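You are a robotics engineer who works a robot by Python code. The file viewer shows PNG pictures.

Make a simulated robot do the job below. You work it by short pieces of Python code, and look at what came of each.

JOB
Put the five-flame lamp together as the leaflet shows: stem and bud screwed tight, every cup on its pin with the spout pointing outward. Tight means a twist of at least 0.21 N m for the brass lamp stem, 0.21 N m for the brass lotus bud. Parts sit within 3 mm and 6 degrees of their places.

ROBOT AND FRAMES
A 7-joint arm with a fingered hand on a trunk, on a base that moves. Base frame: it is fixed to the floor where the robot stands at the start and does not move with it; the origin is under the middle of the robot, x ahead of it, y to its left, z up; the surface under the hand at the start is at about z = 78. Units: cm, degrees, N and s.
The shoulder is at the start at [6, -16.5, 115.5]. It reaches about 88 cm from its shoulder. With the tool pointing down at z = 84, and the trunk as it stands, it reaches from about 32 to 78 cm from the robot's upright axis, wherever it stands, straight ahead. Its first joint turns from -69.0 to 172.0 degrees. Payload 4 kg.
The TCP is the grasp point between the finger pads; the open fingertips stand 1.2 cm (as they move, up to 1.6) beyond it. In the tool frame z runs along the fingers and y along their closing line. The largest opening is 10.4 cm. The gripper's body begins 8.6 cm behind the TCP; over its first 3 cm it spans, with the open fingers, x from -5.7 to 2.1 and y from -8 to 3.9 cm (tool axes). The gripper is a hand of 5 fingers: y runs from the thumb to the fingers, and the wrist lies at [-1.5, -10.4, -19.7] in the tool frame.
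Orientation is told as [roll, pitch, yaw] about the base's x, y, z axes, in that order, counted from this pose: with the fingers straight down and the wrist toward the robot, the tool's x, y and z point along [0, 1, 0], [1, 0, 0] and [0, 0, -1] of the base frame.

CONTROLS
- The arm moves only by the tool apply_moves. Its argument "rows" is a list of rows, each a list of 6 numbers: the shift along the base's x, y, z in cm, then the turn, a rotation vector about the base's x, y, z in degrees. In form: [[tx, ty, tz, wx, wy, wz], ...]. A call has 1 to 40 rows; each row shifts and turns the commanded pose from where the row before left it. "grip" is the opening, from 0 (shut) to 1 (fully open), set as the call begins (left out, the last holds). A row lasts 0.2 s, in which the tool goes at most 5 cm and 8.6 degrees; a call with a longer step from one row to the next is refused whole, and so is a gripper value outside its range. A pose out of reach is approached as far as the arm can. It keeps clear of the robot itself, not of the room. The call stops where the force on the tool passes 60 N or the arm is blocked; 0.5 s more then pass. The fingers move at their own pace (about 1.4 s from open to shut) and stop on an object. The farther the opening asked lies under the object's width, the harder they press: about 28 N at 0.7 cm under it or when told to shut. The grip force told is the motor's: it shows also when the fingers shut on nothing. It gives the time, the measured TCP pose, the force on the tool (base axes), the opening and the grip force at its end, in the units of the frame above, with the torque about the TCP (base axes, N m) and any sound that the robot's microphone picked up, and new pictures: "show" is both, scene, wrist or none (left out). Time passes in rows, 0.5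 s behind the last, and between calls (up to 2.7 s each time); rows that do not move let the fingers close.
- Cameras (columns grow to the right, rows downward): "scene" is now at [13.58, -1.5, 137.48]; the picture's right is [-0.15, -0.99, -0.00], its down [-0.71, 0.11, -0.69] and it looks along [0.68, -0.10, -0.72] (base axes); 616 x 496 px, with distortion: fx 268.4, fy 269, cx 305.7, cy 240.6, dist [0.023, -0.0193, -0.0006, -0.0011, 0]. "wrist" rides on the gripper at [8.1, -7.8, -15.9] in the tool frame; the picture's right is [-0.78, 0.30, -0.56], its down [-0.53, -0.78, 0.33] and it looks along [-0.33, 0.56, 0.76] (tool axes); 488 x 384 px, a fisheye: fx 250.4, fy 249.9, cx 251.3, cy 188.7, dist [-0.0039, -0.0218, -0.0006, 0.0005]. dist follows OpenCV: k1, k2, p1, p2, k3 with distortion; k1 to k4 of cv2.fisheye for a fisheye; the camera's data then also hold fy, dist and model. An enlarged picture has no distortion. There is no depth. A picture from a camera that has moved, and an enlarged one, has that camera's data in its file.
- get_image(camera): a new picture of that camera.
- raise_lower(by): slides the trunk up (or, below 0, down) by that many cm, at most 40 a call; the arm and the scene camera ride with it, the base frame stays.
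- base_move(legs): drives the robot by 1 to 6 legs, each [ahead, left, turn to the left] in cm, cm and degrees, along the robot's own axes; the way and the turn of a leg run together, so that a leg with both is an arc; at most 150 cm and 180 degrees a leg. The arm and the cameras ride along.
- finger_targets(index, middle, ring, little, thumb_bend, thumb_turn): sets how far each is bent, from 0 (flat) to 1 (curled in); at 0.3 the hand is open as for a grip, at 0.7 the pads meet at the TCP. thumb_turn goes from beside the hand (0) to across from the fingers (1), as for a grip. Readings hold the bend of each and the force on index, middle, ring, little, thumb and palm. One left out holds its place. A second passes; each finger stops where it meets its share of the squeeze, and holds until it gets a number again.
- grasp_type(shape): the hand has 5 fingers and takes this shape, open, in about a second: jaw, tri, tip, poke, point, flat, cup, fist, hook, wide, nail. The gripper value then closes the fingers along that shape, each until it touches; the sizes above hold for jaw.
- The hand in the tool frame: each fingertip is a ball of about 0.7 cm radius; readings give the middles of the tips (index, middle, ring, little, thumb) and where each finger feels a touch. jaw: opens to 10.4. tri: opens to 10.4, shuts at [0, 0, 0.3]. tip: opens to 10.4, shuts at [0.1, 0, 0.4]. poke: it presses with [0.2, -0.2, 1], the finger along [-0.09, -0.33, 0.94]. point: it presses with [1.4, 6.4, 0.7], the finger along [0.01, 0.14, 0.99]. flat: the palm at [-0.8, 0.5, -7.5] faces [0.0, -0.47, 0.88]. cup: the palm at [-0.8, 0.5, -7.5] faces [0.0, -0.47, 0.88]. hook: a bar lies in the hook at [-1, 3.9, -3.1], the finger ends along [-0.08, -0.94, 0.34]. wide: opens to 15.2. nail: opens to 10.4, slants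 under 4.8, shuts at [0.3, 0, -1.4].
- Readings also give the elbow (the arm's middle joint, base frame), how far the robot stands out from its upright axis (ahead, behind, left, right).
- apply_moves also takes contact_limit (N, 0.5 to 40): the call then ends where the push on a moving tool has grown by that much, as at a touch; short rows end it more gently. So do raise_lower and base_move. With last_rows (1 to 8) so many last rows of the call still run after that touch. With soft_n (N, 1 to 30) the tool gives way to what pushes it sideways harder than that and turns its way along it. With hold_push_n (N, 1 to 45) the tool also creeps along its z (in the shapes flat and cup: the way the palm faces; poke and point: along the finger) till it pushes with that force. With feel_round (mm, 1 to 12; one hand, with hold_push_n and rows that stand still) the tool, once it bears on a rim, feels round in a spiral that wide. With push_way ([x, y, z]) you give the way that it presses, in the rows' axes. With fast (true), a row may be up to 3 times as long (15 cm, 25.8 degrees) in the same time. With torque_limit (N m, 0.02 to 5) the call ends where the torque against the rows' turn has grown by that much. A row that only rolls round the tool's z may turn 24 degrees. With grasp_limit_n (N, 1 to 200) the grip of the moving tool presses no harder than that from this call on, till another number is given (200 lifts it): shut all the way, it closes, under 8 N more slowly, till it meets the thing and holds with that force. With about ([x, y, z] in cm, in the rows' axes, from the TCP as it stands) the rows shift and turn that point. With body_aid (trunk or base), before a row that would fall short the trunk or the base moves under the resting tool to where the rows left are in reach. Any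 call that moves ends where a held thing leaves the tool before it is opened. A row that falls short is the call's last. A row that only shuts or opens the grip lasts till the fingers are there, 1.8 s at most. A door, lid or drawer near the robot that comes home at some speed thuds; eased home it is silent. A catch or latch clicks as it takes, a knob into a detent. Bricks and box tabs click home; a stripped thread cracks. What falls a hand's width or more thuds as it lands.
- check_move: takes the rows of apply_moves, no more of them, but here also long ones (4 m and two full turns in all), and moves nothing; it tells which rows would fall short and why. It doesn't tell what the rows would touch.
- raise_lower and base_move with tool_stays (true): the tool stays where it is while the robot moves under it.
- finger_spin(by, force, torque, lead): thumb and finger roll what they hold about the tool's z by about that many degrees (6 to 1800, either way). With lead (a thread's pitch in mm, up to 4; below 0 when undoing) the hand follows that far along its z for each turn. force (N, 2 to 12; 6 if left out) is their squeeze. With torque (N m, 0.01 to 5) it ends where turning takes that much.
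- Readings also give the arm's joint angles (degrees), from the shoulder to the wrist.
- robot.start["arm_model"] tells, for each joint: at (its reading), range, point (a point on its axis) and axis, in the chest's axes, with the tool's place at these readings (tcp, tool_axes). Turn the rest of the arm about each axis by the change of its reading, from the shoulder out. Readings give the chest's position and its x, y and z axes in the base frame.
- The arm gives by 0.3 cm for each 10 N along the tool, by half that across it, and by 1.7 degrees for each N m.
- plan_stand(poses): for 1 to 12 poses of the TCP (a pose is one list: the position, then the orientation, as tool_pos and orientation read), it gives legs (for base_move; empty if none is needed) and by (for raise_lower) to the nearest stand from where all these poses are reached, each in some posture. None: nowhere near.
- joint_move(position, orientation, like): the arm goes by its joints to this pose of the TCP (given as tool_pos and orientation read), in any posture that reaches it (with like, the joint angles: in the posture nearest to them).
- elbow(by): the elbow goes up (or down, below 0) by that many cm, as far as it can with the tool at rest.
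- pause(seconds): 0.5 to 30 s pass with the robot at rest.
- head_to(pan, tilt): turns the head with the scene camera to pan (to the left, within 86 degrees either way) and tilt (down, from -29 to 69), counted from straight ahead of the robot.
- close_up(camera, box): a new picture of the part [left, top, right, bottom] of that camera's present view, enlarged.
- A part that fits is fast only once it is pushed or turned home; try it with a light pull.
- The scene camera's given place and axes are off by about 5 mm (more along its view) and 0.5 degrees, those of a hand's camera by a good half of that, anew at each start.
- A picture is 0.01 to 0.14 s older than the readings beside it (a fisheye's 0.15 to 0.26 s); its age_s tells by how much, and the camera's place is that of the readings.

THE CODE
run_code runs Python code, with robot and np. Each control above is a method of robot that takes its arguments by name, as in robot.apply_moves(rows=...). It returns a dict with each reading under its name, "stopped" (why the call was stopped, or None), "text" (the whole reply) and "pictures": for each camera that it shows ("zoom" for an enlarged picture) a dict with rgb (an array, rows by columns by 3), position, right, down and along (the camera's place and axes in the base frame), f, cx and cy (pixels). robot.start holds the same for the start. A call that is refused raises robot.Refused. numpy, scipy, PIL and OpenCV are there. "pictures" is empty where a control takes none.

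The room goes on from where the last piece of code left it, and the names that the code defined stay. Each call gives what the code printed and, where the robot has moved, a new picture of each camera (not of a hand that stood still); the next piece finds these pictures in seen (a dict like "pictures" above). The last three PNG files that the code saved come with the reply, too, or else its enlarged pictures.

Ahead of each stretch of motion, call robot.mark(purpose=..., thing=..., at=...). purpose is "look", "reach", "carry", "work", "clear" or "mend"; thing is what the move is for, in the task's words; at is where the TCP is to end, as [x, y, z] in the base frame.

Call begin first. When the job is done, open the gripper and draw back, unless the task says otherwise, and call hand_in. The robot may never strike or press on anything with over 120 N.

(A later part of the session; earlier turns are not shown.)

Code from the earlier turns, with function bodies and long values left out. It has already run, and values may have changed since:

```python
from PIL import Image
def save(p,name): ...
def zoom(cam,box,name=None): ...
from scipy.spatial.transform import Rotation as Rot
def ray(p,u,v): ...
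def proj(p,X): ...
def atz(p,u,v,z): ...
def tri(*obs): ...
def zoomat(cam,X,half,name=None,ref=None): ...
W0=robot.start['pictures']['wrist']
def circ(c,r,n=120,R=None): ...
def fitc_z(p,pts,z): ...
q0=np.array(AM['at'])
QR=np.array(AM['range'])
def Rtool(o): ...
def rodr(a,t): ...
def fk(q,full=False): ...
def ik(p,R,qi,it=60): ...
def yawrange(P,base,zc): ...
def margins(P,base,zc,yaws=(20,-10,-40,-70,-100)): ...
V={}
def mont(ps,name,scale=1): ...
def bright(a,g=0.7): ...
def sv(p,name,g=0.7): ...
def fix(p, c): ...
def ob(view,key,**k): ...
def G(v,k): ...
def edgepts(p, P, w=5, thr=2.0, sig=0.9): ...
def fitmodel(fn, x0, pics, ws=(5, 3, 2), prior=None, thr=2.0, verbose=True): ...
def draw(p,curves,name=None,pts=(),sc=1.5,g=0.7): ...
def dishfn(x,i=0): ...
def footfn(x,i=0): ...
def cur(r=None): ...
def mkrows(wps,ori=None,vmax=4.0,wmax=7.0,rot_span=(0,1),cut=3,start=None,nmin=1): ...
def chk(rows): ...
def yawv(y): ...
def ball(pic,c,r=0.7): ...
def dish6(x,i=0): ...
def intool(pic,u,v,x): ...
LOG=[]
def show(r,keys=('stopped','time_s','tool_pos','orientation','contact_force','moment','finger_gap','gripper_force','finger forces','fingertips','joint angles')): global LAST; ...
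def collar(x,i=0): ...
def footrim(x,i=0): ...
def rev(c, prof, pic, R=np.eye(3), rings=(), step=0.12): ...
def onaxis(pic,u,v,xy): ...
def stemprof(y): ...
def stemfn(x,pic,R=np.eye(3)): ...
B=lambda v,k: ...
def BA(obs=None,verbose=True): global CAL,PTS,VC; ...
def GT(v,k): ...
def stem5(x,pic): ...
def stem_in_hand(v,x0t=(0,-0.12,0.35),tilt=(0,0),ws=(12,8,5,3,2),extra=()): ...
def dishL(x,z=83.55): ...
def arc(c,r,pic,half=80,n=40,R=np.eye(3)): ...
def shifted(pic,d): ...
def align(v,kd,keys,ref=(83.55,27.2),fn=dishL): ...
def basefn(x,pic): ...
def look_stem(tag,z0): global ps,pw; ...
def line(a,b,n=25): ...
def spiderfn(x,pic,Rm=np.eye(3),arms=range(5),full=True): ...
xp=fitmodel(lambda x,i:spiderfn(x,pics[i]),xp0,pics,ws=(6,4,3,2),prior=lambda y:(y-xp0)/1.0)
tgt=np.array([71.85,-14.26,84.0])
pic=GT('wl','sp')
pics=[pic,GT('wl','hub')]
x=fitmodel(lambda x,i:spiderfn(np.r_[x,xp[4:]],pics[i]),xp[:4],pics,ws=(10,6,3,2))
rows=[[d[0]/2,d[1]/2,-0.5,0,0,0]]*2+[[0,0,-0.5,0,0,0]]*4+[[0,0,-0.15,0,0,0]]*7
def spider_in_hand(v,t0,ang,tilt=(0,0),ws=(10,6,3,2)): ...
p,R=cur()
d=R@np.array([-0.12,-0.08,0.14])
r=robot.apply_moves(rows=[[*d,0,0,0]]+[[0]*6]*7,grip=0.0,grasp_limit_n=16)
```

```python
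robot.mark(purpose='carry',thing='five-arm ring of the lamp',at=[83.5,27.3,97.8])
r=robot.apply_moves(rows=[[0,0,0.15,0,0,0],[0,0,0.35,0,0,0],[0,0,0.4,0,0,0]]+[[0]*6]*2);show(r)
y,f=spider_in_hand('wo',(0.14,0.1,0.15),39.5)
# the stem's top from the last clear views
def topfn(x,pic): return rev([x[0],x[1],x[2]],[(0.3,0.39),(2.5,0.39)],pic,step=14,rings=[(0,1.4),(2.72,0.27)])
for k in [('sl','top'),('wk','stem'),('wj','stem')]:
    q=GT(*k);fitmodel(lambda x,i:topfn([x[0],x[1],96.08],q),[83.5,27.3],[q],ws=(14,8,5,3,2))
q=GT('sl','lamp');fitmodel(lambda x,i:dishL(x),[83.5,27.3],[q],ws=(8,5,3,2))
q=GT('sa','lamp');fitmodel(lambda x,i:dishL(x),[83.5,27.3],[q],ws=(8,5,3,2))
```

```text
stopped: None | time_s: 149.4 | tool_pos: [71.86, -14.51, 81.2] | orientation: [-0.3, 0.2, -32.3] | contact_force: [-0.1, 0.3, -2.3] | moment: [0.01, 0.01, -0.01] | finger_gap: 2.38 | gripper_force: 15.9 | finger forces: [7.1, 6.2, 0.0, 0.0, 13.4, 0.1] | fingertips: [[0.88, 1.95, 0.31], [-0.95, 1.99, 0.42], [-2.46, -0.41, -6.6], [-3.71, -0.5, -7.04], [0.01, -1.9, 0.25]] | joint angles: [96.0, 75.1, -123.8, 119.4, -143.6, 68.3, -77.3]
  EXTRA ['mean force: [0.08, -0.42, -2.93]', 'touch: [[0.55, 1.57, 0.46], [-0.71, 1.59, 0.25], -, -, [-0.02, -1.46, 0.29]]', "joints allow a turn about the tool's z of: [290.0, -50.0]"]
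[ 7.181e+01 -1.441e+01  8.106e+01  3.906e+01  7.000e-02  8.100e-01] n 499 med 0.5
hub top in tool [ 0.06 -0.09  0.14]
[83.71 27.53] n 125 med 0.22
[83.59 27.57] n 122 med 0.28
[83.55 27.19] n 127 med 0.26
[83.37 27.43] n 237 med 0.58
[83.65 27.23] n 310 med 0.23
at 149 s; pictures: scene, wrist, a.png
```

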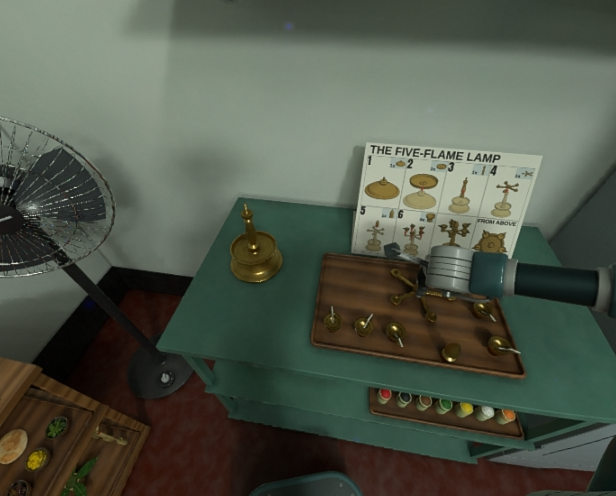

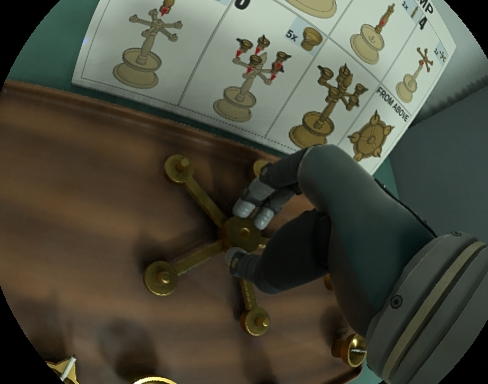

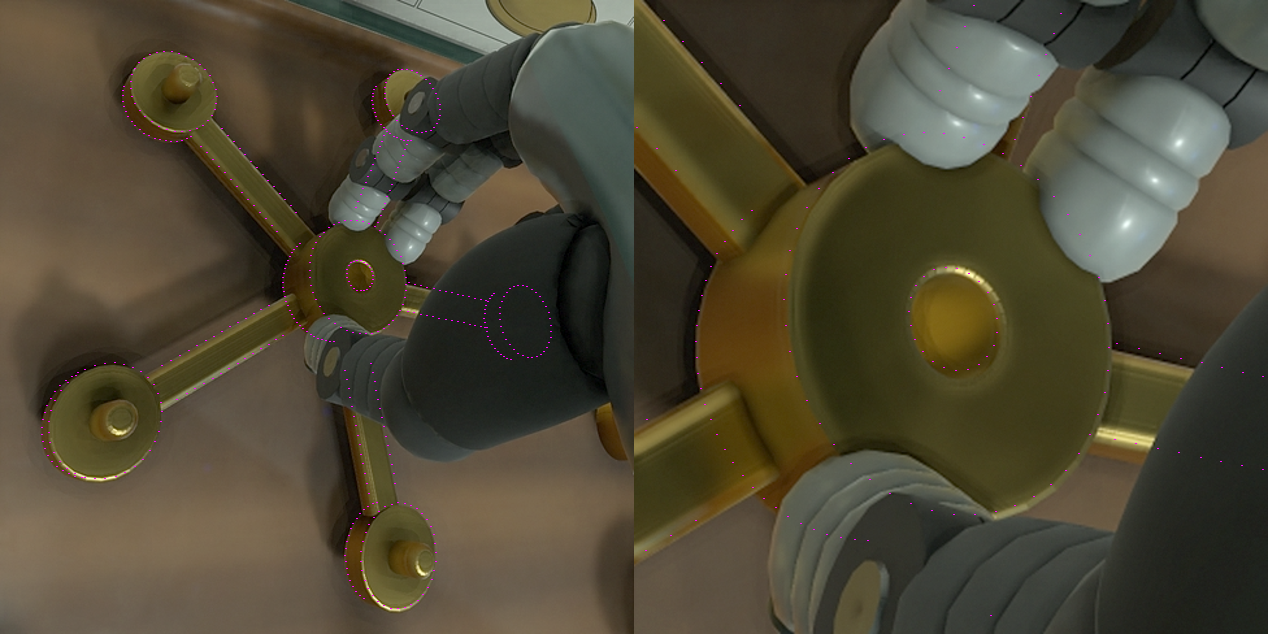

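```python
def cam_in_tool(pic,r):
    p,R=cur(r);Rc=np.stack([pic['right'],pic['down'],pic['along']],1)
    return (R.T@(pic['position']-p)).round(2),(R.T@Rc)[:,2].round(4)
print(cam_in_tool(V['wo']['sp'],LOG[-1]),cam_in_tool(V['wn']['sp'],LOG[-2]),cam_in_tool(V['wm']['sp'],LOG[-3]),cam_in_tool(W0,robot.start))
V['so']={'dish':zoom('scene',[222,226,292,286]),'top':zoom('scene',[225,192,275,232])}
qd=GT('so','dish');qt=GT('so','top')
xdd=fitmodel(lambda x,i:dishL(x)+[circ([x[0],x[1],78.5],7.19)][:0],[83.6,27.45],[qd],ws=(10,6,3,2))
fitmodel(lambda x,i:[arc([x[0],x[1],78.5],7.19,qd,100)],[83.6,27.45],[qd],ws=(10,6,3,2))
xt=fitmodel(lambda x,i:topfn([x[0],x[1],96.05],qt),[83.6,27.5],[qt],ws=(14,8,5,3,2))
mont([draw(qd,dishL(xdd),sc=1.3),draw(qt,topfn([*xt,96.05],qt),sc=1.3)],'a.png')
```

```text
(array([  8.06,  -8.09, -15.98]), array([-0.3326,  0.5569,  0.7611])) (array([  8.13,  -7.85, -15.9 ]), array([-0.3323,  0.5571,  0.761 ])) (array([  8.  ,  -8.02, -16.01]), array([-0.3333,  0.5567,  0.761 ])) (array([  8.12,  -7.82, -16.  ]), array([-0.3335,  0.5546,  0.7623]))
[83.69 27.54] n 282 med 0.25
[83.67 27.55] n 40 med 0.22
[83.75 27.54] n 125 med 0.24
at 149 s; pictures: a.png
```

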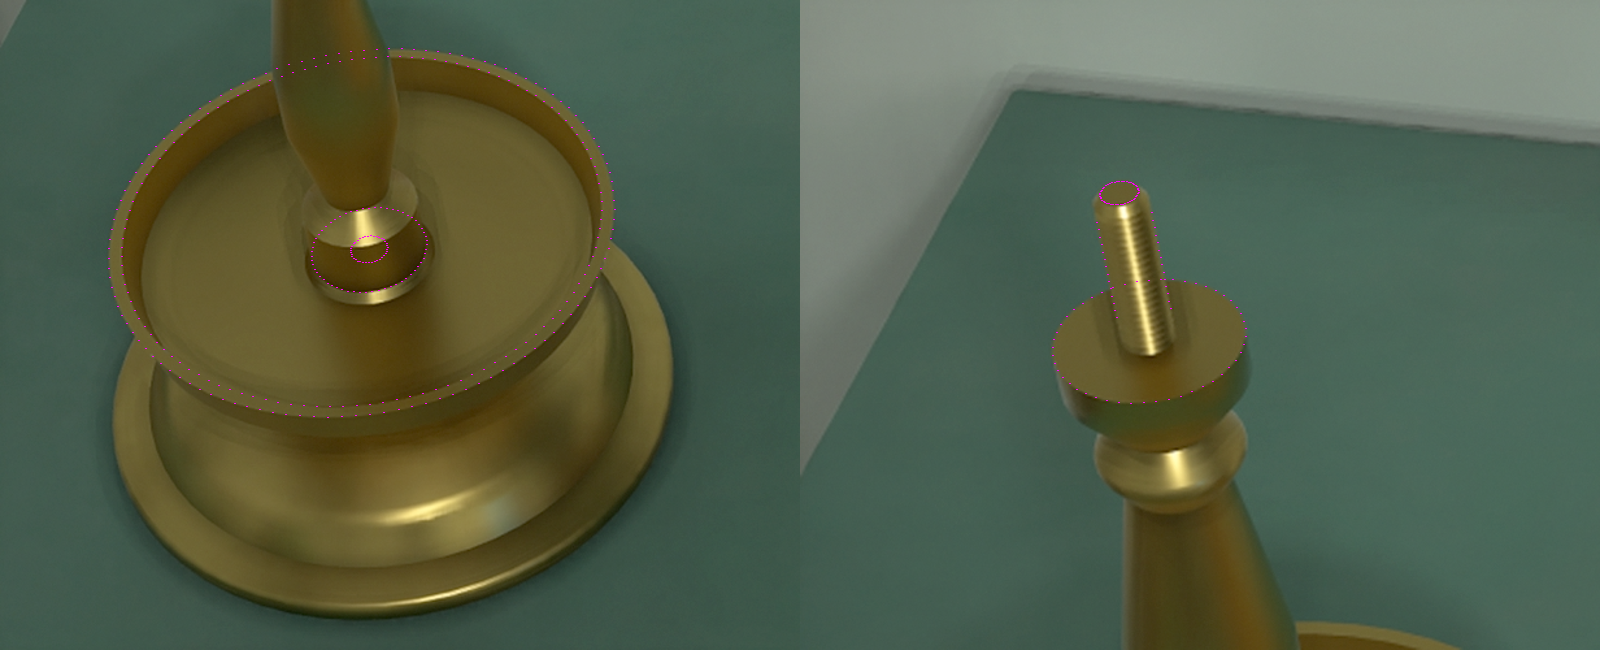

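```python
CT=np.array([8.08,-7.88,-15.94])
def toolcam(pic,r=None):
    p,R=cur(r);return pic['position']-R@CT,R
LAMP=np.array([83.62,27.55])
Rt=Rtool([0,0,-29]);hub_t=np.array([0.08,0.1,0.15])
tgt=np.r_[LAMP,98.8+0.6+1.6]-Rt@hub_t;print(tgt)
p,R=cur()
rows=mkrows([p+[0,0,9],[76,6,104],tgt+[-0.3,-1,3.2],tgt],Rt,vmax=3.6);chk(rows)
print((p+np.cumsum(np.array(rows),0)[:,:3]).round(1).tolist())
r=robot.apply_moves(rows=rows+[[0]*6]);show(r)
y,f=spider_in_hand('wp',(0.1,0.05,0.15),42.5)
V['wp']['dish']=zoom('wrist',[110,185,270,345])
V['sp']={'top':zoom('scene',[205,160,295,240]),'hub':zoom('scene',[222,180,272,222]),'dish':zoom('scene',[222,226,292,286])}
mont([draw(GT('sp',k),f(y,GT('sp',k))+topfn([*LAMP,96.08],GT('sp',k)),sc=1.3) for k in('top','hub')],'b.png')
draw(GT('wp','dish'),dishL(LAMP)+topfn([*LAMP,96.08],GT('wp','dish')),'c.png');
```

```text
[ 83.49375326  27.52851139 101.15      ]
19 rows; every row is in reach
fingertips at the last pose, as now bent (base frame): [[85.5, 27.6, 100.8], [84.6, 26.0, 100.8], [81.7, 25.7, 107.7], [81.0, 24.7, 108.1], [81.7, 28.7, 100.9]]
[[71.9, -14.5, 81.9], [71.9, -14.5, 83.9], [71.9, -14.1, 87.2], [72.3, -12.5, 90.1], [72.7, -10.2, 92.6], [73.3, -7.6, 94.7], [73.8, -4.8, 96.7], [74.4, -2.0, 98.5], [75.1, 0.9, 100.2], [75.8, 4.0, 101.6], [76.7, 7.1, 102.7], [77.6, 10.3, 103.5], [78.7, 13.5, 104.0], [79.8, 16.7, 104.2], [80.9, 20.0, 104.2], [82.0, 23.2, 104.0], [83.1, 26.2, 103.3], [83.4, 27.3, 101.8], [83.5, 27.5, 101.2]]
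stopped: None | time_s: 154.1 | tool_pos: [83.54, 27.64, 101.35] | orientation: [0.4, -0.1, -29.2] | contact_force: [-0.4, 0.2, -2.3] | moment: [0.0, 0.03, 0.02] | finger_gap: 2.4 | gripper_force: 15.8 | finger forces: [8.6, 8.4, 0.0, 0.0, 13.9, 0.0] | fingertips: [[0.93, 1.87, 0.38], [-0.79, 1.92, 0.27], [-2.46, -0.41, -6.6], [-3.71, -0.5, -7.04], [-0.03, -1.92, 0.16]] | joint angles: [105.4, 6.1, -102.2, 74.8, -108.9, 92.4, -76.4]
  EXTRA ['touch: [[0.69, 1.58, 0.32], [-0.64, 1.62, 0.33], -, -, [0.07, -1.45, 0.27]]', "joints allow a turn about the tool's z of: [60.0, -80.0]"]
[ 83.44  27.79 101.24  43.59   0.71   0.41] n 503 med 0.3
hub top in tool [ 0.08 -0.16  0.11]
at 154 s; pictures: scene, wrist, a.png, b.png, c.png
```

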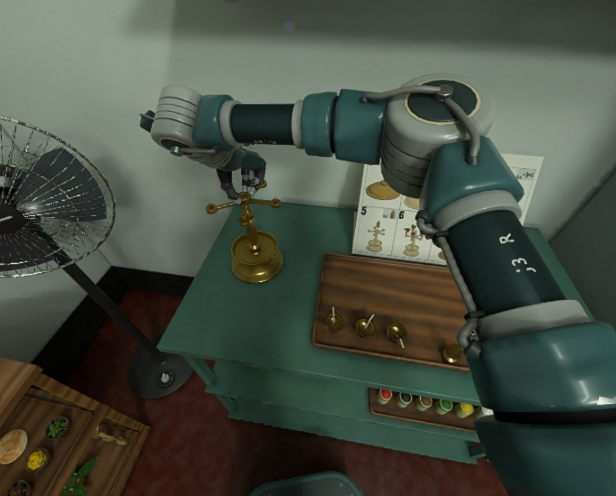

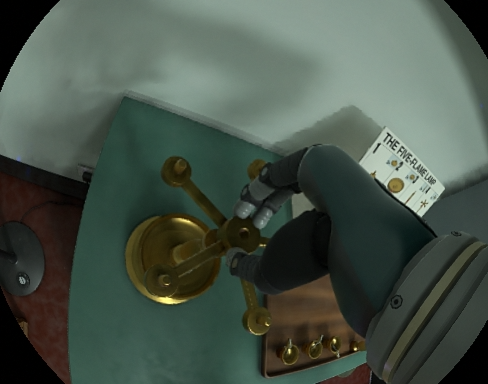

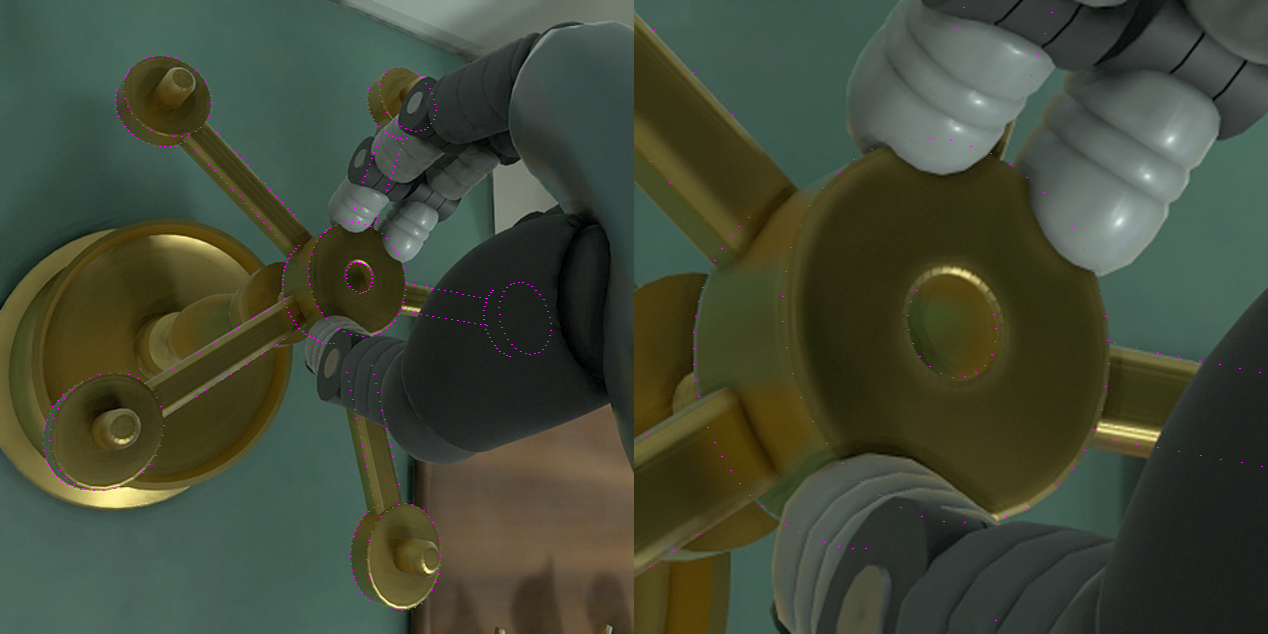

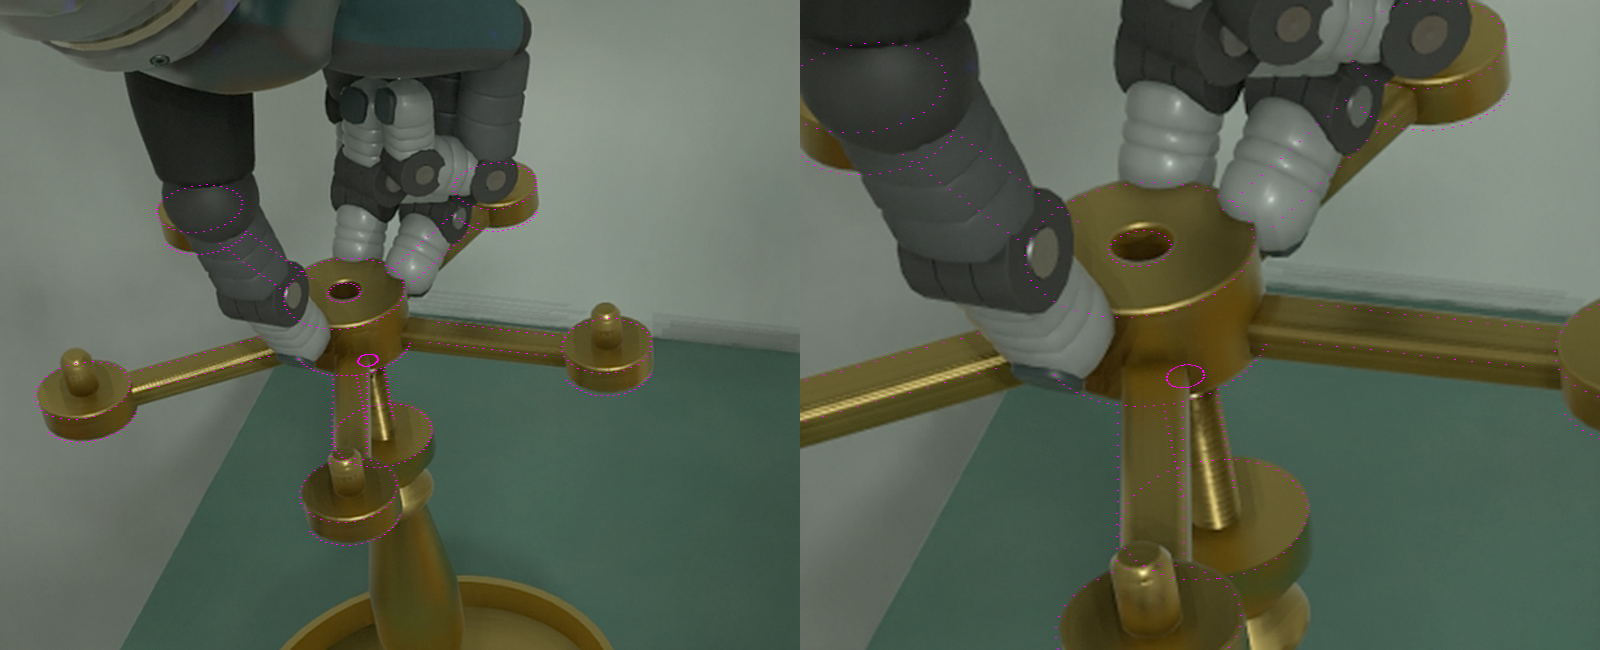

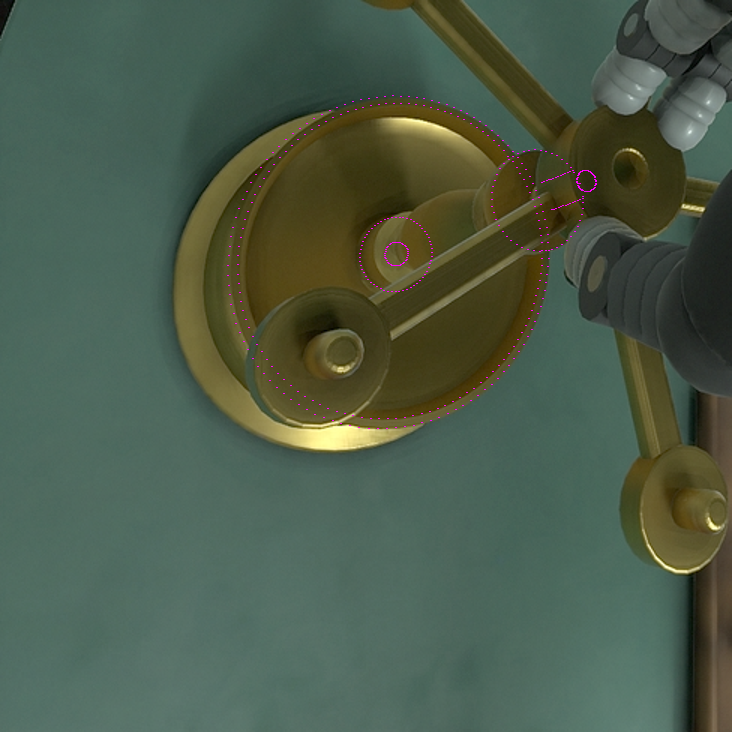

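```python
qs=GT('sp','hub');qs2=GT('sp','top')
xt_s=fitmodel(lambda x,i:[arc([x[0],x[1],96.08],1.4,qs,180,70)]+rev([x[0],x[1],96.08],[(0.3,0.39),(2.3,0.39)],qs,step=14),[83.7,27.53],[qs],ws=(5,3,2))
ys=fitmodel(lambda x,i:f(np.r_[x[:2],y[2],x[2],y[4:]],[qs,qs2][i]),[y[0]+0.05,y[1],y[3]],[qs,qs2],ws=(6,4,2))
print('scene offset',(ys[:2]-xt_s).round(2))
qw=GT('wp','sp')
xt_w=fitmodel(lambda x,i:[arc([x[0],x[1],96.08],1.4,qw,110,70)],[83.62,27.55],[qw],ws=(5,3,2))
xd_w=fitmodel(lambda x,i:dishL(x),LAMP,[GT('wp','dish')],ws=(5,3,2))
print('wrist offset',(y[:2]-xt_w).round(2),(y[:2]-xd_w).round(2))
```

```text
[83.71 27.52] n 78 med 0.18
[83.55 27.76 43.81] n 721 med 0.47
scene offset [-0.16  0.24]
[83.62 27.52] n 59 med 0.26
[83.59 27.48] n 270 med 0.27
wrist offset [-0.18  0.27] [-0.15  0.31]
at 154 s; pictures: none, as the robot has not moved
```

```python
rows=[[0.17,-0.26,-0.15,0,0,0],[0,0,-0.2,0,0,0],[0,0,-0.2,0,0,0]]+[[0,0,-0.25,0,0,0]]*14
r=robot.apply_moves(rows=rows,contact_limit=5);show(r)
y,f=spider_in_hand('wq',(0.1,0.0,0.1),43.6)
V['sq']={'hub':zoom('scene',[222,185,277,230])}
draw(GT('sq','hub'),f(y,GT('sq','hub')),'b.png');
```

```text
stopped: stopped in row 17: the force on the tool changed by as much as was asked; the commanded pose now lies on the row's line, as far along as the tool got | time_s: 158.1 | tool_pos: [83.86, 27.56, 97.73] | orientation: [0.4, 0.0, -29.2] | contact_force: [2.4, -0.1, -0.3] | moment: [0.0, 0.02, -0.02] | finger_gap: 2.32 | gripper_force: 15.5 | finger forces: [10.7, 9.7, 0.1, 0.0, 13.7, 0.0] | fingertips: [[0.93, 1.87, 0.38], [-0.79, 1.92, 0.27], [-2.46, -0.41, -6.6], [-3.71, -0.5, -7.04], [0.03, -1.82, 0.29]] | joint angles: [102.5, 6.3, -104.1, 75.7, -111.1, 90.2, -74.1]
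  EXTRA ['touch: [[0.54, 1.54, 0.33], [-0.55, 1.64, 0.29], -, -, [0.05, -1.4, 0.36]]', "joints allow a turn about the tool's z of: [60.0, -80.0]", "stopped in row 17: the force on the tool changed by as much as was asked; the commanded pose now lies on the row's line, as far along as the tool got"]
[8.365e+01 2.753e+01 9.762e+01 4.346e+01 1.100e-01 9.000e-02] n 499 med 0.35
hub top in tool [-0.13 -0.17  0.11]
at 158 s; pictures: scene, wrist, a.png, b.png
```

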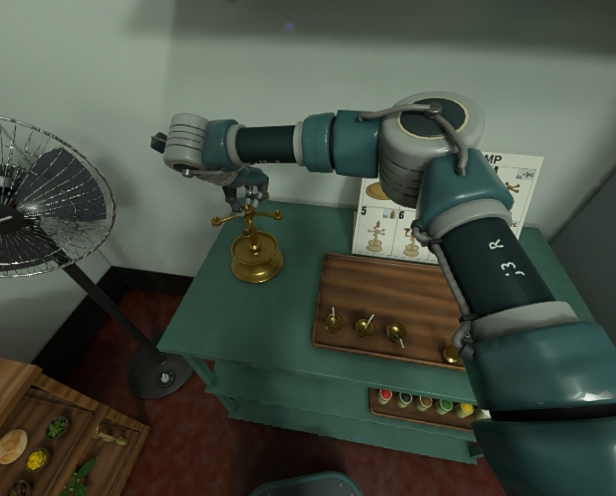

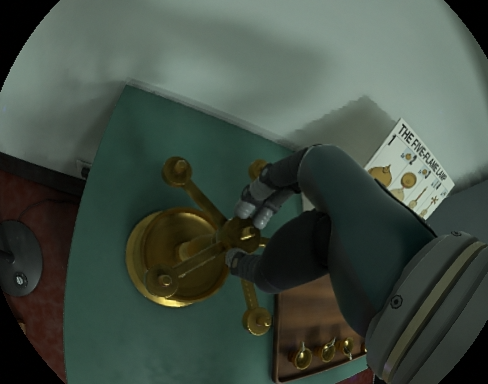

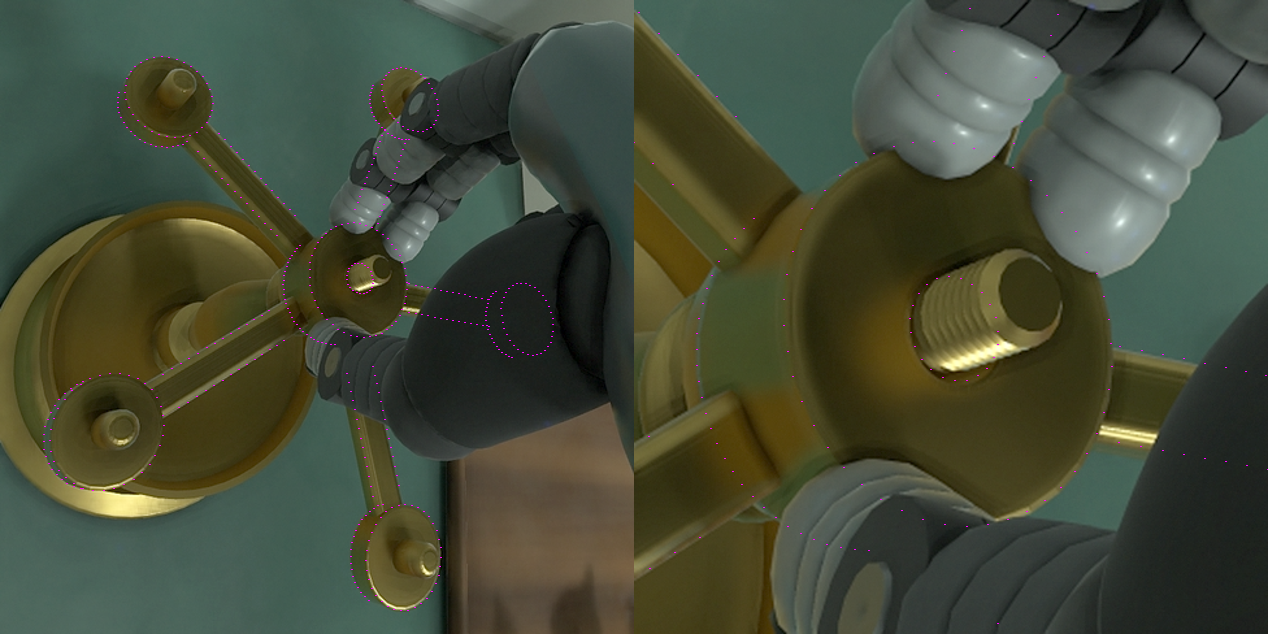

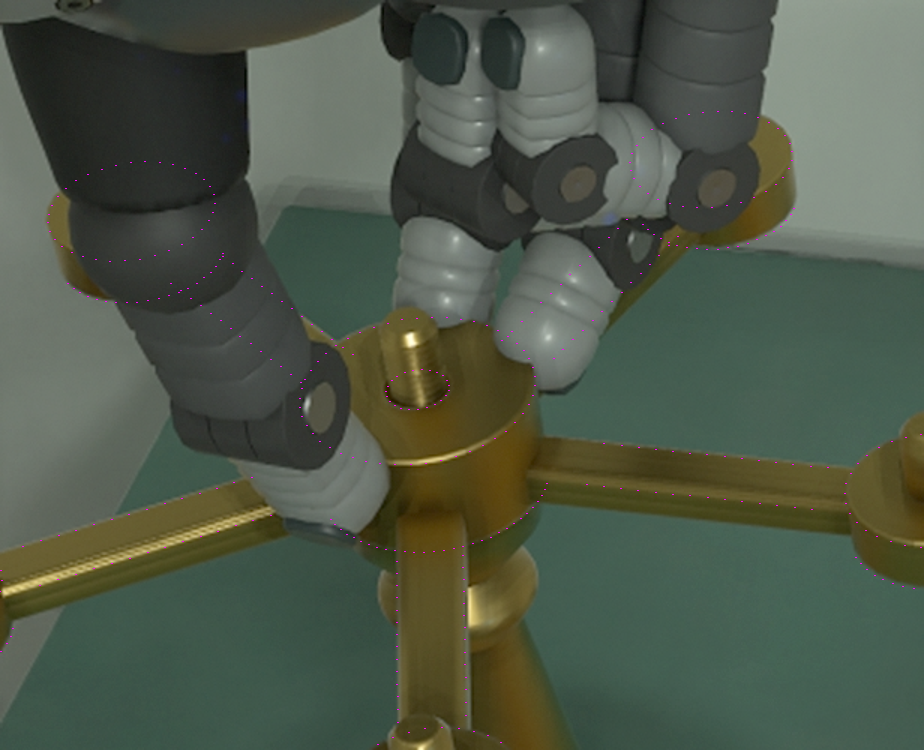

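```python
FLOOR=78.72
HS=np.array([2.2,2.6,3.0,3.4,3.8,4.3,4.9,5.6,6.3])
def budfn(x,pic,Rm=np.eye(3)):
    c=np.array(x[:3]);prof=list(zip(HS,x[6:15]))
    return rev(c,prof,pic,Rm,step=6)+rev(c,[(0.1,x[3]),(x[4],x[3])],pic,Rm,step=8)+[arc(c+Rm[:,2]*x[4],x[3],pic,100,36,Rm),circ(c+Rm[:,2]*x[5],0.17,16,Rm)]
xb0=np.array([56.03,-15.49,FLOOR,1.4,1.5,6.42,0.95,1.25,1.4,1.45,1.4,1.25,0.98,0.6,0.22])
pics=[G('sa','bud'),G('s0','bud'),G('wa','bud'),G('s1','bud')]
xbud=fitmodel(lambda x,i:budfn(x,pics[i]),xb0,pics,ws=(10,7,5,3,2),prior=lambda y:np.r_[(y[2]-FLOOR)/0.01,(y[3:]-xb0[3:])/0.3,np.diff(y[6:],3)/0.1])
mont([draw(q,budfn(xbud,q),sc=1.2) for q in pics[:2]],'a.png');mont([draw(q,budfn(xbud,q),sc=1.2) for q in pics[2:]],'b.png')
pl=V['wa']['full'];u,v=136,104
Image.fromarray(bright(V['wl']['sp']['rgb'])).save('tmp.png')
Image.fromarray(bright(V['s1']['leaf']['rgb'][110:190,180:260])).resize((480,480),Image.BICUBIC).save('c.png')
```

```text
[ 56.02 -15.49  78.54   1.39   1.58   6.62   0.96   1.23   1.44   1.48
   1.37   1.28   1.05   0.68   0.34] n 638 med 0.26
at 158 s; pictures: b.png, tmp.png, c.png
```

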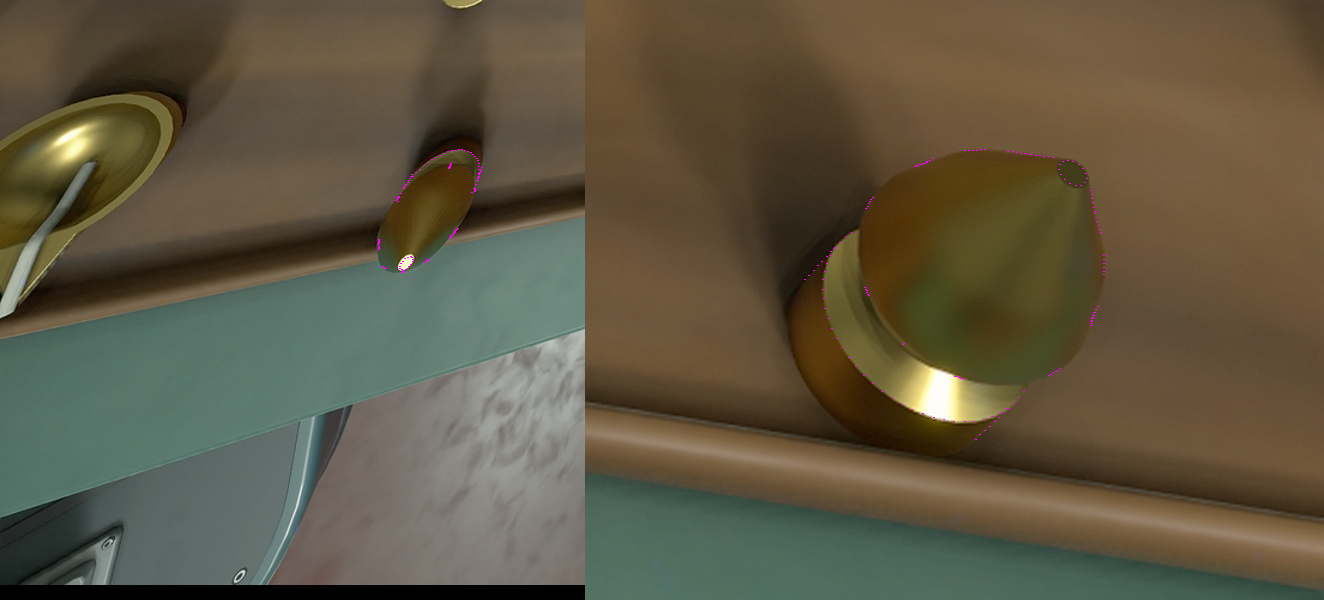

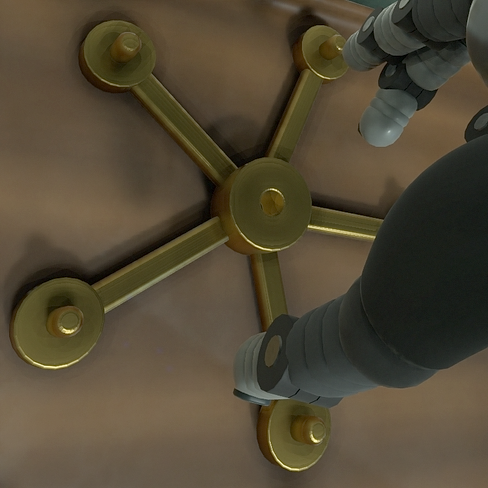

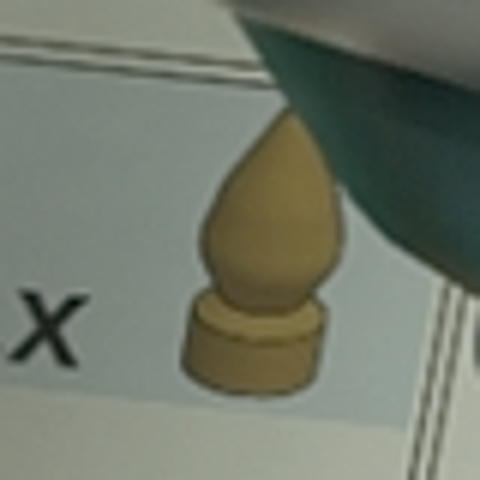

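```python
p,R=cur()
tgt=np.array([56.02,-15.49,88.0])
rows=mkrows([p+[0,0,7.5],[70,3,102],tgt+[0,0,5],tgt],[0,0,-25],vmax=4.2,rot_span=(0.15,0.85));chk(rows+[[0,0,-5.8,0,0,0]])
robot.mark(purpose='clear',thing='five-arm ring of the lamp',at=(p+[0,0,5]).round(1).tolist())
r=robot.apply_moves(rows=[[0]*6],grip=0.42);show(r,('stopped','tool_pos','finger_gap','contact_force'))
print((p+np.cumsum(np.array(rows),0)[:,:3]).round(1).tolist())
```

```text
19 rows; would fall short: row 13, 14, 15, 16, 17, 18, 19 (row 13: joint 4 at its end (1 is at the shoulder); short by 2.6 cm and 0.0 degrees; the last pose is in reach with the trunk moved by 5.0 cm; with body_aid the robot looks for a place from which the rows are in reach)
fingertips at the last pose, as now bent (base frame): [[57.8, -15.6, 81.8], [57.1, -17.1, 81.9], [54.2, -17.7, 88.8], [53.6, -18.7,
stopped: None | tool_pos: [83.52, 27.52, 97.76] | finger_gap: 4.48 | contact_force: [0.2, 0.9, -0.9]
  EXTRA ['mean force: [0.6, -0.29, 0.46]', "joints allow a turn about the tool's z of: [60.0, -80.0]"]
[[83.9, 27.6, 98.5], [83.9, 27.6, 100.9], [82.7, 25.6, 103.6], [80.8, 22.2, 104.1], [78.9, 18.7, 104.0], [76.9, 15.3, 103.6], [75.0, 11.8, 103.1], [72.9, 8.5, 102.5], [70.9, 5.2, 101.7], [68.8, 1.9, 100.7], [66.6, -1.2, 99.6], [64.4, -4.3, 98.4], [62.2, -7.3, 97.0], [60.0, -10.2, 95.4], [57.9, -13.0, 93.6], [56.2, -15.2, 91.1], [56.0, -15.5, 88.8], [56.0, -15.5, 88.0]]
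at 160 s; pictures: scene, wrist
```

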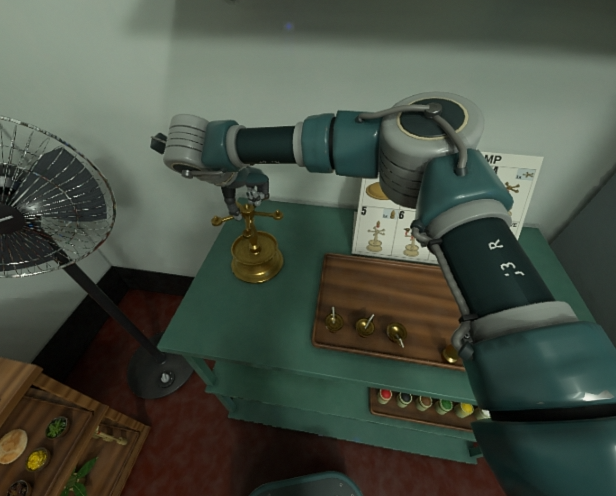

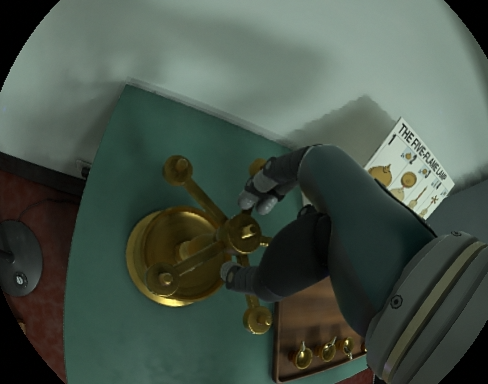

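```python
def mg(P,yaw,dz,qi=None):
    Rb=Rot.from_euler('z',7,degrees=True).as_matrix()
    p=Rb.T@(np.array(P)-[21.5,14.6,115.3+dz])
    q,e,m=ik(p,Rb.T@Rtool([0,0,yaw]),q0 if qi is None else qi,70)
    j=int(np.argmin(np.minimum(q-QR[:,0],QR[:,1]-q)))+1
    return f'{m:.0f}(j{j})' if e<0.1 else f'X{e:.1f}(j{j})'
def pin(a): return LAMP+7.2*np.array([np.cos(np.radians(a)),np.sin(np.radians(a))])
T={'bud-25':([56,-15.5,82.2],-25),'bud-25h':([56,-15.5,89],-25),'bud-90':([56,-15.5,82.2],-90),'bud-90h':([56,-15.5,89],-90),'bud20h':([56,-15.5,89],20),
'c1':([63.3,8.2,82],-90),'c1h':([63.3,8.2,88],-90),'c2':([62.1,1.35,82],-100),'c2h':([62.1,1.35,88],-100),'c3':([60.5,-5.4,82],-63),'c3h':([60.5,-5.4,88],-63),'c4':([65.4,-26.7,82],-80),'c5':([57,-26.2,82],-64),'c5h':([57,-26.2,88],-64),
'top12':([*LAMP,101],12),'top-60':([*LAMP,101],-60),'p43':([*pin(43.5),100],-16),'p115':([*pin(115.5),100],26),'p-28':([*pin(-28.5),100],30),'p-100':([*pin(-100.5),100],-15),'p-172':([*pin(-172.5),100],-57),'mid':([70,5,102],-45)}
for dz in (0,6,10,14): print(dz,{k:mg(*v,dz) for k,v in T.items()})
```

```text
0 {'bud-25': '0(j4)', 'bud-25h': 'X6.3(j4)', 'bud-90': '8(j6)', 'bud-90h': '1(j6)', 'bud20h': '5(j4)', 'c1': '18(j6)', 'c1h': '18(j6)', 'c2': '16(j6)', 'c2h': '15(j6)', 'c3': '9(j4)', 'c3h': '5(j4)', 'c4': '25(j6)', 'c5': '12(j4)', 'c5h': '8(j4)', 'top12': '42(j2)', 'top-60': '15(j6)', 'p43': '21(j2)', 'p115': '36(j2)', 'p-28': '23(j7)', 'p-100': '31(j6)', 'p-172': '18(j6)', 'mid': '18(j6)'}
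6 {'bud-25': 'X6.6(j5)', 'bud-25h': 'X0.7(j4)', 'bud-90': '14(j6)', 'bud-90h': '7(j6)', 'bud20h': '9(j4)', 'c1': '19(j6)', 'c1h': '18(j6)', 'c2': '18(j6)', 'c2h': '16(j6)', 'c3': '15(j4)', 'c3h': '9(j4)', 'c4': '25(j5)', 'c5': '11(j5)', 'c5h': '12(j4)', 'top12': '42(j2)', 'top-60': '16(j6)', 'p43': '21(j2)', 'p115': '36(j2)', 'p-28': '26(j7)', 'p-100': '34(j6)', 'p-172': '19(j6)', 'mid': '19(j6)'}
10 {'bud-25': 'X10.0(j5)', 'bud-25h': 'X3.5(j5)', 'bud-90': '17(j6)', 'bud-90h': '11(j6)', 'bud20h': '13(j4)', 'c1': '19(j6)', 'c1h': '19(j6)', 'c2': '18(j6)', 'c2h': '17(j6)', 'c3': '19(j6)', 'c3h': '13(j4)', 'c4': '22(j5)', 'c5': '7(j5)', 'c5h': '13(j5)', 'top12': '41(j5)', 'top-60': '17(j2)', 'p43': '20(j2)', 'p115': '36(j2)', 'p-28': '28(j7)', 'p-100': '36(j6)', 'p-172': '19(j6)', 'mid': '19(j6)'}
14 {'bud-25': 'X12.6(j5)', 'bud-25h': 'X7.7(j5)', 'bud-90': '22(j6)', 'bud-90h': '15(j6)', 'bud20h': '8(j5)', 'c1': '20(j6)', 'c1h': '19(j6)', 'c2': '20(j6)', 'c2h': '18(j6)', 'c3': '17(j5)', 'c3h': '17(j6)', 'c4': '21(j5)', 'c5': '3(j5)', 'c5h': '9(j5)', 'top12': '37(j5)', 'top-60': '16(j2)', 'p43': '19(j2)', 'p115': '35(j2)', 'p-28': '29(j7)', 'p-100': '36(j5)', 'p-172': '20(j6)', 'mid': '20(j6)'}
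at 160 s; pictures: none, as the robot has not moved
```

```python
robot.mark(purpose='clear',thing='five-arm ring of the lamp',at=[83.6,27.5,104.7])
r=robot.raise_lower(by=7);show(r)
p,R=cur()
tgt=np.array([56.02,-15.49,87.8])
for yaw in (-85,-100):
    rows=mkrows([[70,4,100],tgt+[0.5,0.5,4],tgt],[0,0,yaw],vmax=4.2,rot_span=(0.1,0.9));chk(rows+[[0,0,-2.8,0,0,0]]*2)
```

```text
stopped: None | time_s: 161.2 | tool_pos: [83.55, 27.57, 104.74] | orientation: [0.4, -0.1, -29.2] | contact_force: [0.6, 0.4, 0.7] | moment: [0.03, 0.02, 0.02] | finger_gap: 4.39 | gripper_force: 0.0 | finger forces: [0.0, 0.0, 0.0, 0.0, 0.0, 0.0] | fingertips: [[0.87, 2.94, 0.45], [-0.86, 2.88, 0.34], [-2.54, -0.7, -5.54], [-3.65, -0.86, -6.17], [-0.01, -3.0, 0.28]] | joint angles: [102.3, 6.3, -104.1, 75.7, -111.2, 90.2, -74.0]
18 rows; every row is in reach
fingertips at the last pose, as now bent (base frame): [[57.1, -18.4, 81.8], [55.3, -18.5, 81.8], [53.4, -15.1, 87.7], [52.2, -15.1, 88.4], [55.7, -12.6, 81.9]]
18 rows; every row is in reach
fingertips at the last pose, as now bent (base frame): [[56.3, -18.6, 81.8], [54.5, -18.2, 81.8], [53.6, -14.4, 87.7], [52.4, -14.1, 88.4], [56.5, -12.6, 81.9]]
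at 161 s; pictures: scene, wrist
```

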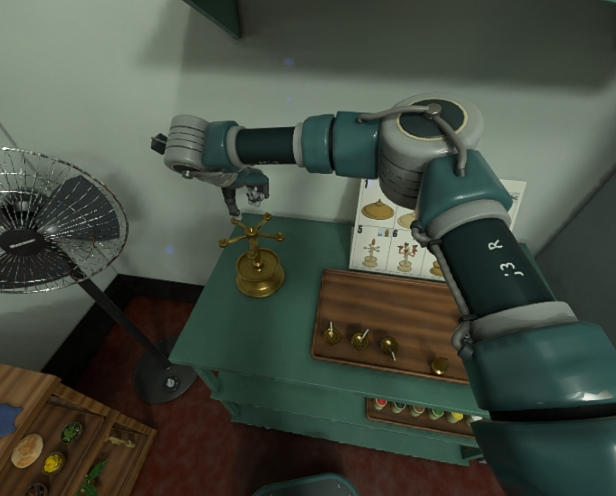

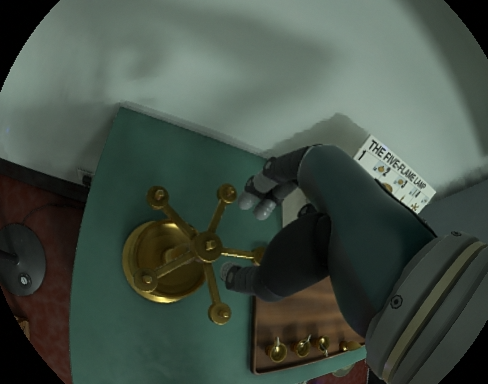

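```python
V['wr']={'sp':zoom('wrist',[125,175,280,330]),'hub':zoom('wrist',[175,212,240,277])};V['sr']={'sp':zoom('scene',[208,208,298,281]),'hub':zoom('scene',[228,212,278,252])}
def lampspider(views,x0,z=97.65,ws=(10,6,3,2),**kw):
    pics=[GT(*k) for k in views]
    return fitmodel(lambda x,i:spiderfn(np.r_[x[0],x[1],z if z else x[3],x[2],xp[4:]],pics[i],**kw),x0,pics,ws=ws)
xl_w=lampspider([('wr','sp'),('wr','hub')],[*LAMP,43.5,97.65],z=None);xl_s=lampspider([('sr','sp'),('sr','hub')],[*LAMP,43.5])
rows=mkrows([[70,4,100],tgt+[0.5,0.5,4],tgt],[0,0,-88],vmax=4.2,rot_span=(0.1,0.9))
robot.mark(purpose='reach',thing='brass lotus bud',at=[56.0,-15.5,82.2])
r=robot.apply_moves(rows=rows);show(r,('stopped','tool_pos','orientation','joint angles'))
r=robot.grasp_type(shape='tip');show(r)
V['ws']={'bud':zoom('wrist',[175,195,265,285])};V['ss']={'bud':zoom('scene',[412,345,467,389])}
def bud_fit(v,c0,tilt=(0,0),ws=(10,6,3,2),fixtilt=False):
    pic=GT(v,'bud')
    fb=lambda y,q:budfn(np.r_[y[:3],xbud[3:]],q,Rot.from_rotvec([y[3],y[4],0],degrees=True).as_matrix())
    y=fitmodel(lambda y,i:fb(y,pic),[*c0,*tilt],[pic],ws=ws,prior=lambda y:(y[3:]-tilt)/(0.01 if fixtilt else 3))
    pt,R=toolcam(pic);n=Rot.from_rotvec([y[3],y[4],0],degrees=True).apply([0,0,1])
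    print('equator in tool',(R.T@(y[:3]+n*3.35-pt)).round(2),'bottom',(y[:3]+n*0.18).round(2),'tool by camera',pt.round(2))
    return y,fb
y,fb=bud_fit('ws',xbud[:3],fixtilt=True)
mont([draw(GT(v,'bud'),fb(y,GT(v,'bud')),sc=1.3) for v in('ws','ss')],'a.png')
```

```text
[83.64 27.44 43.38 97.62] n 646 med 0.33
[83.63 27.54 43.4 ] n 843 med 0.28
stopped: None | tool_pos: [55.73, -15.37, 87.74] | orientation: [0.0, -0.2, -87.8] | joint angles: [95.0, 74.0, -129.7, 135.3, -127.0, 100.8, -17.2]
  EXTRA ["joints allow a turn about the tool's z of: [240.0, -110.0]"]
stopped: None | time_s: 165.7 | tool_pos: [55.75, -15.36, 87.7] | orientation: [0.0, -0.2, -87.8] | contact_force: [-0.3, 0.1, 0.2] | moment: [-0.03, -0.02, -0.02] | finger_gap: 9.87 | gripper_force: 0.0 | finger forces: [0.1, 0.0, 0.0, 0.1, 0.0, 0.0] | fingertips: [[0.02, 5.83, 0.16], [-0.89, -0.32, -4.46], [-2.54, -0.7, -5.54], [-3.65, -0.86, -6.17], [-0.02, -5.83, 0.2]] | joint angles: [94.9, 73.9, -129.7, 135.3, -127.0, 100.8, -17.2]
[ 56.09 -15.49  78.5    0.     0.  ] n 139 med 0.23
equator in tool [ 0.5  -0.07  5.92] bottom [ 56.09 -15.49  78.68] tool by camera [ 55.59 -15.56  87.76]
at 166 s; pictures: scene, wrist, a.png
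```

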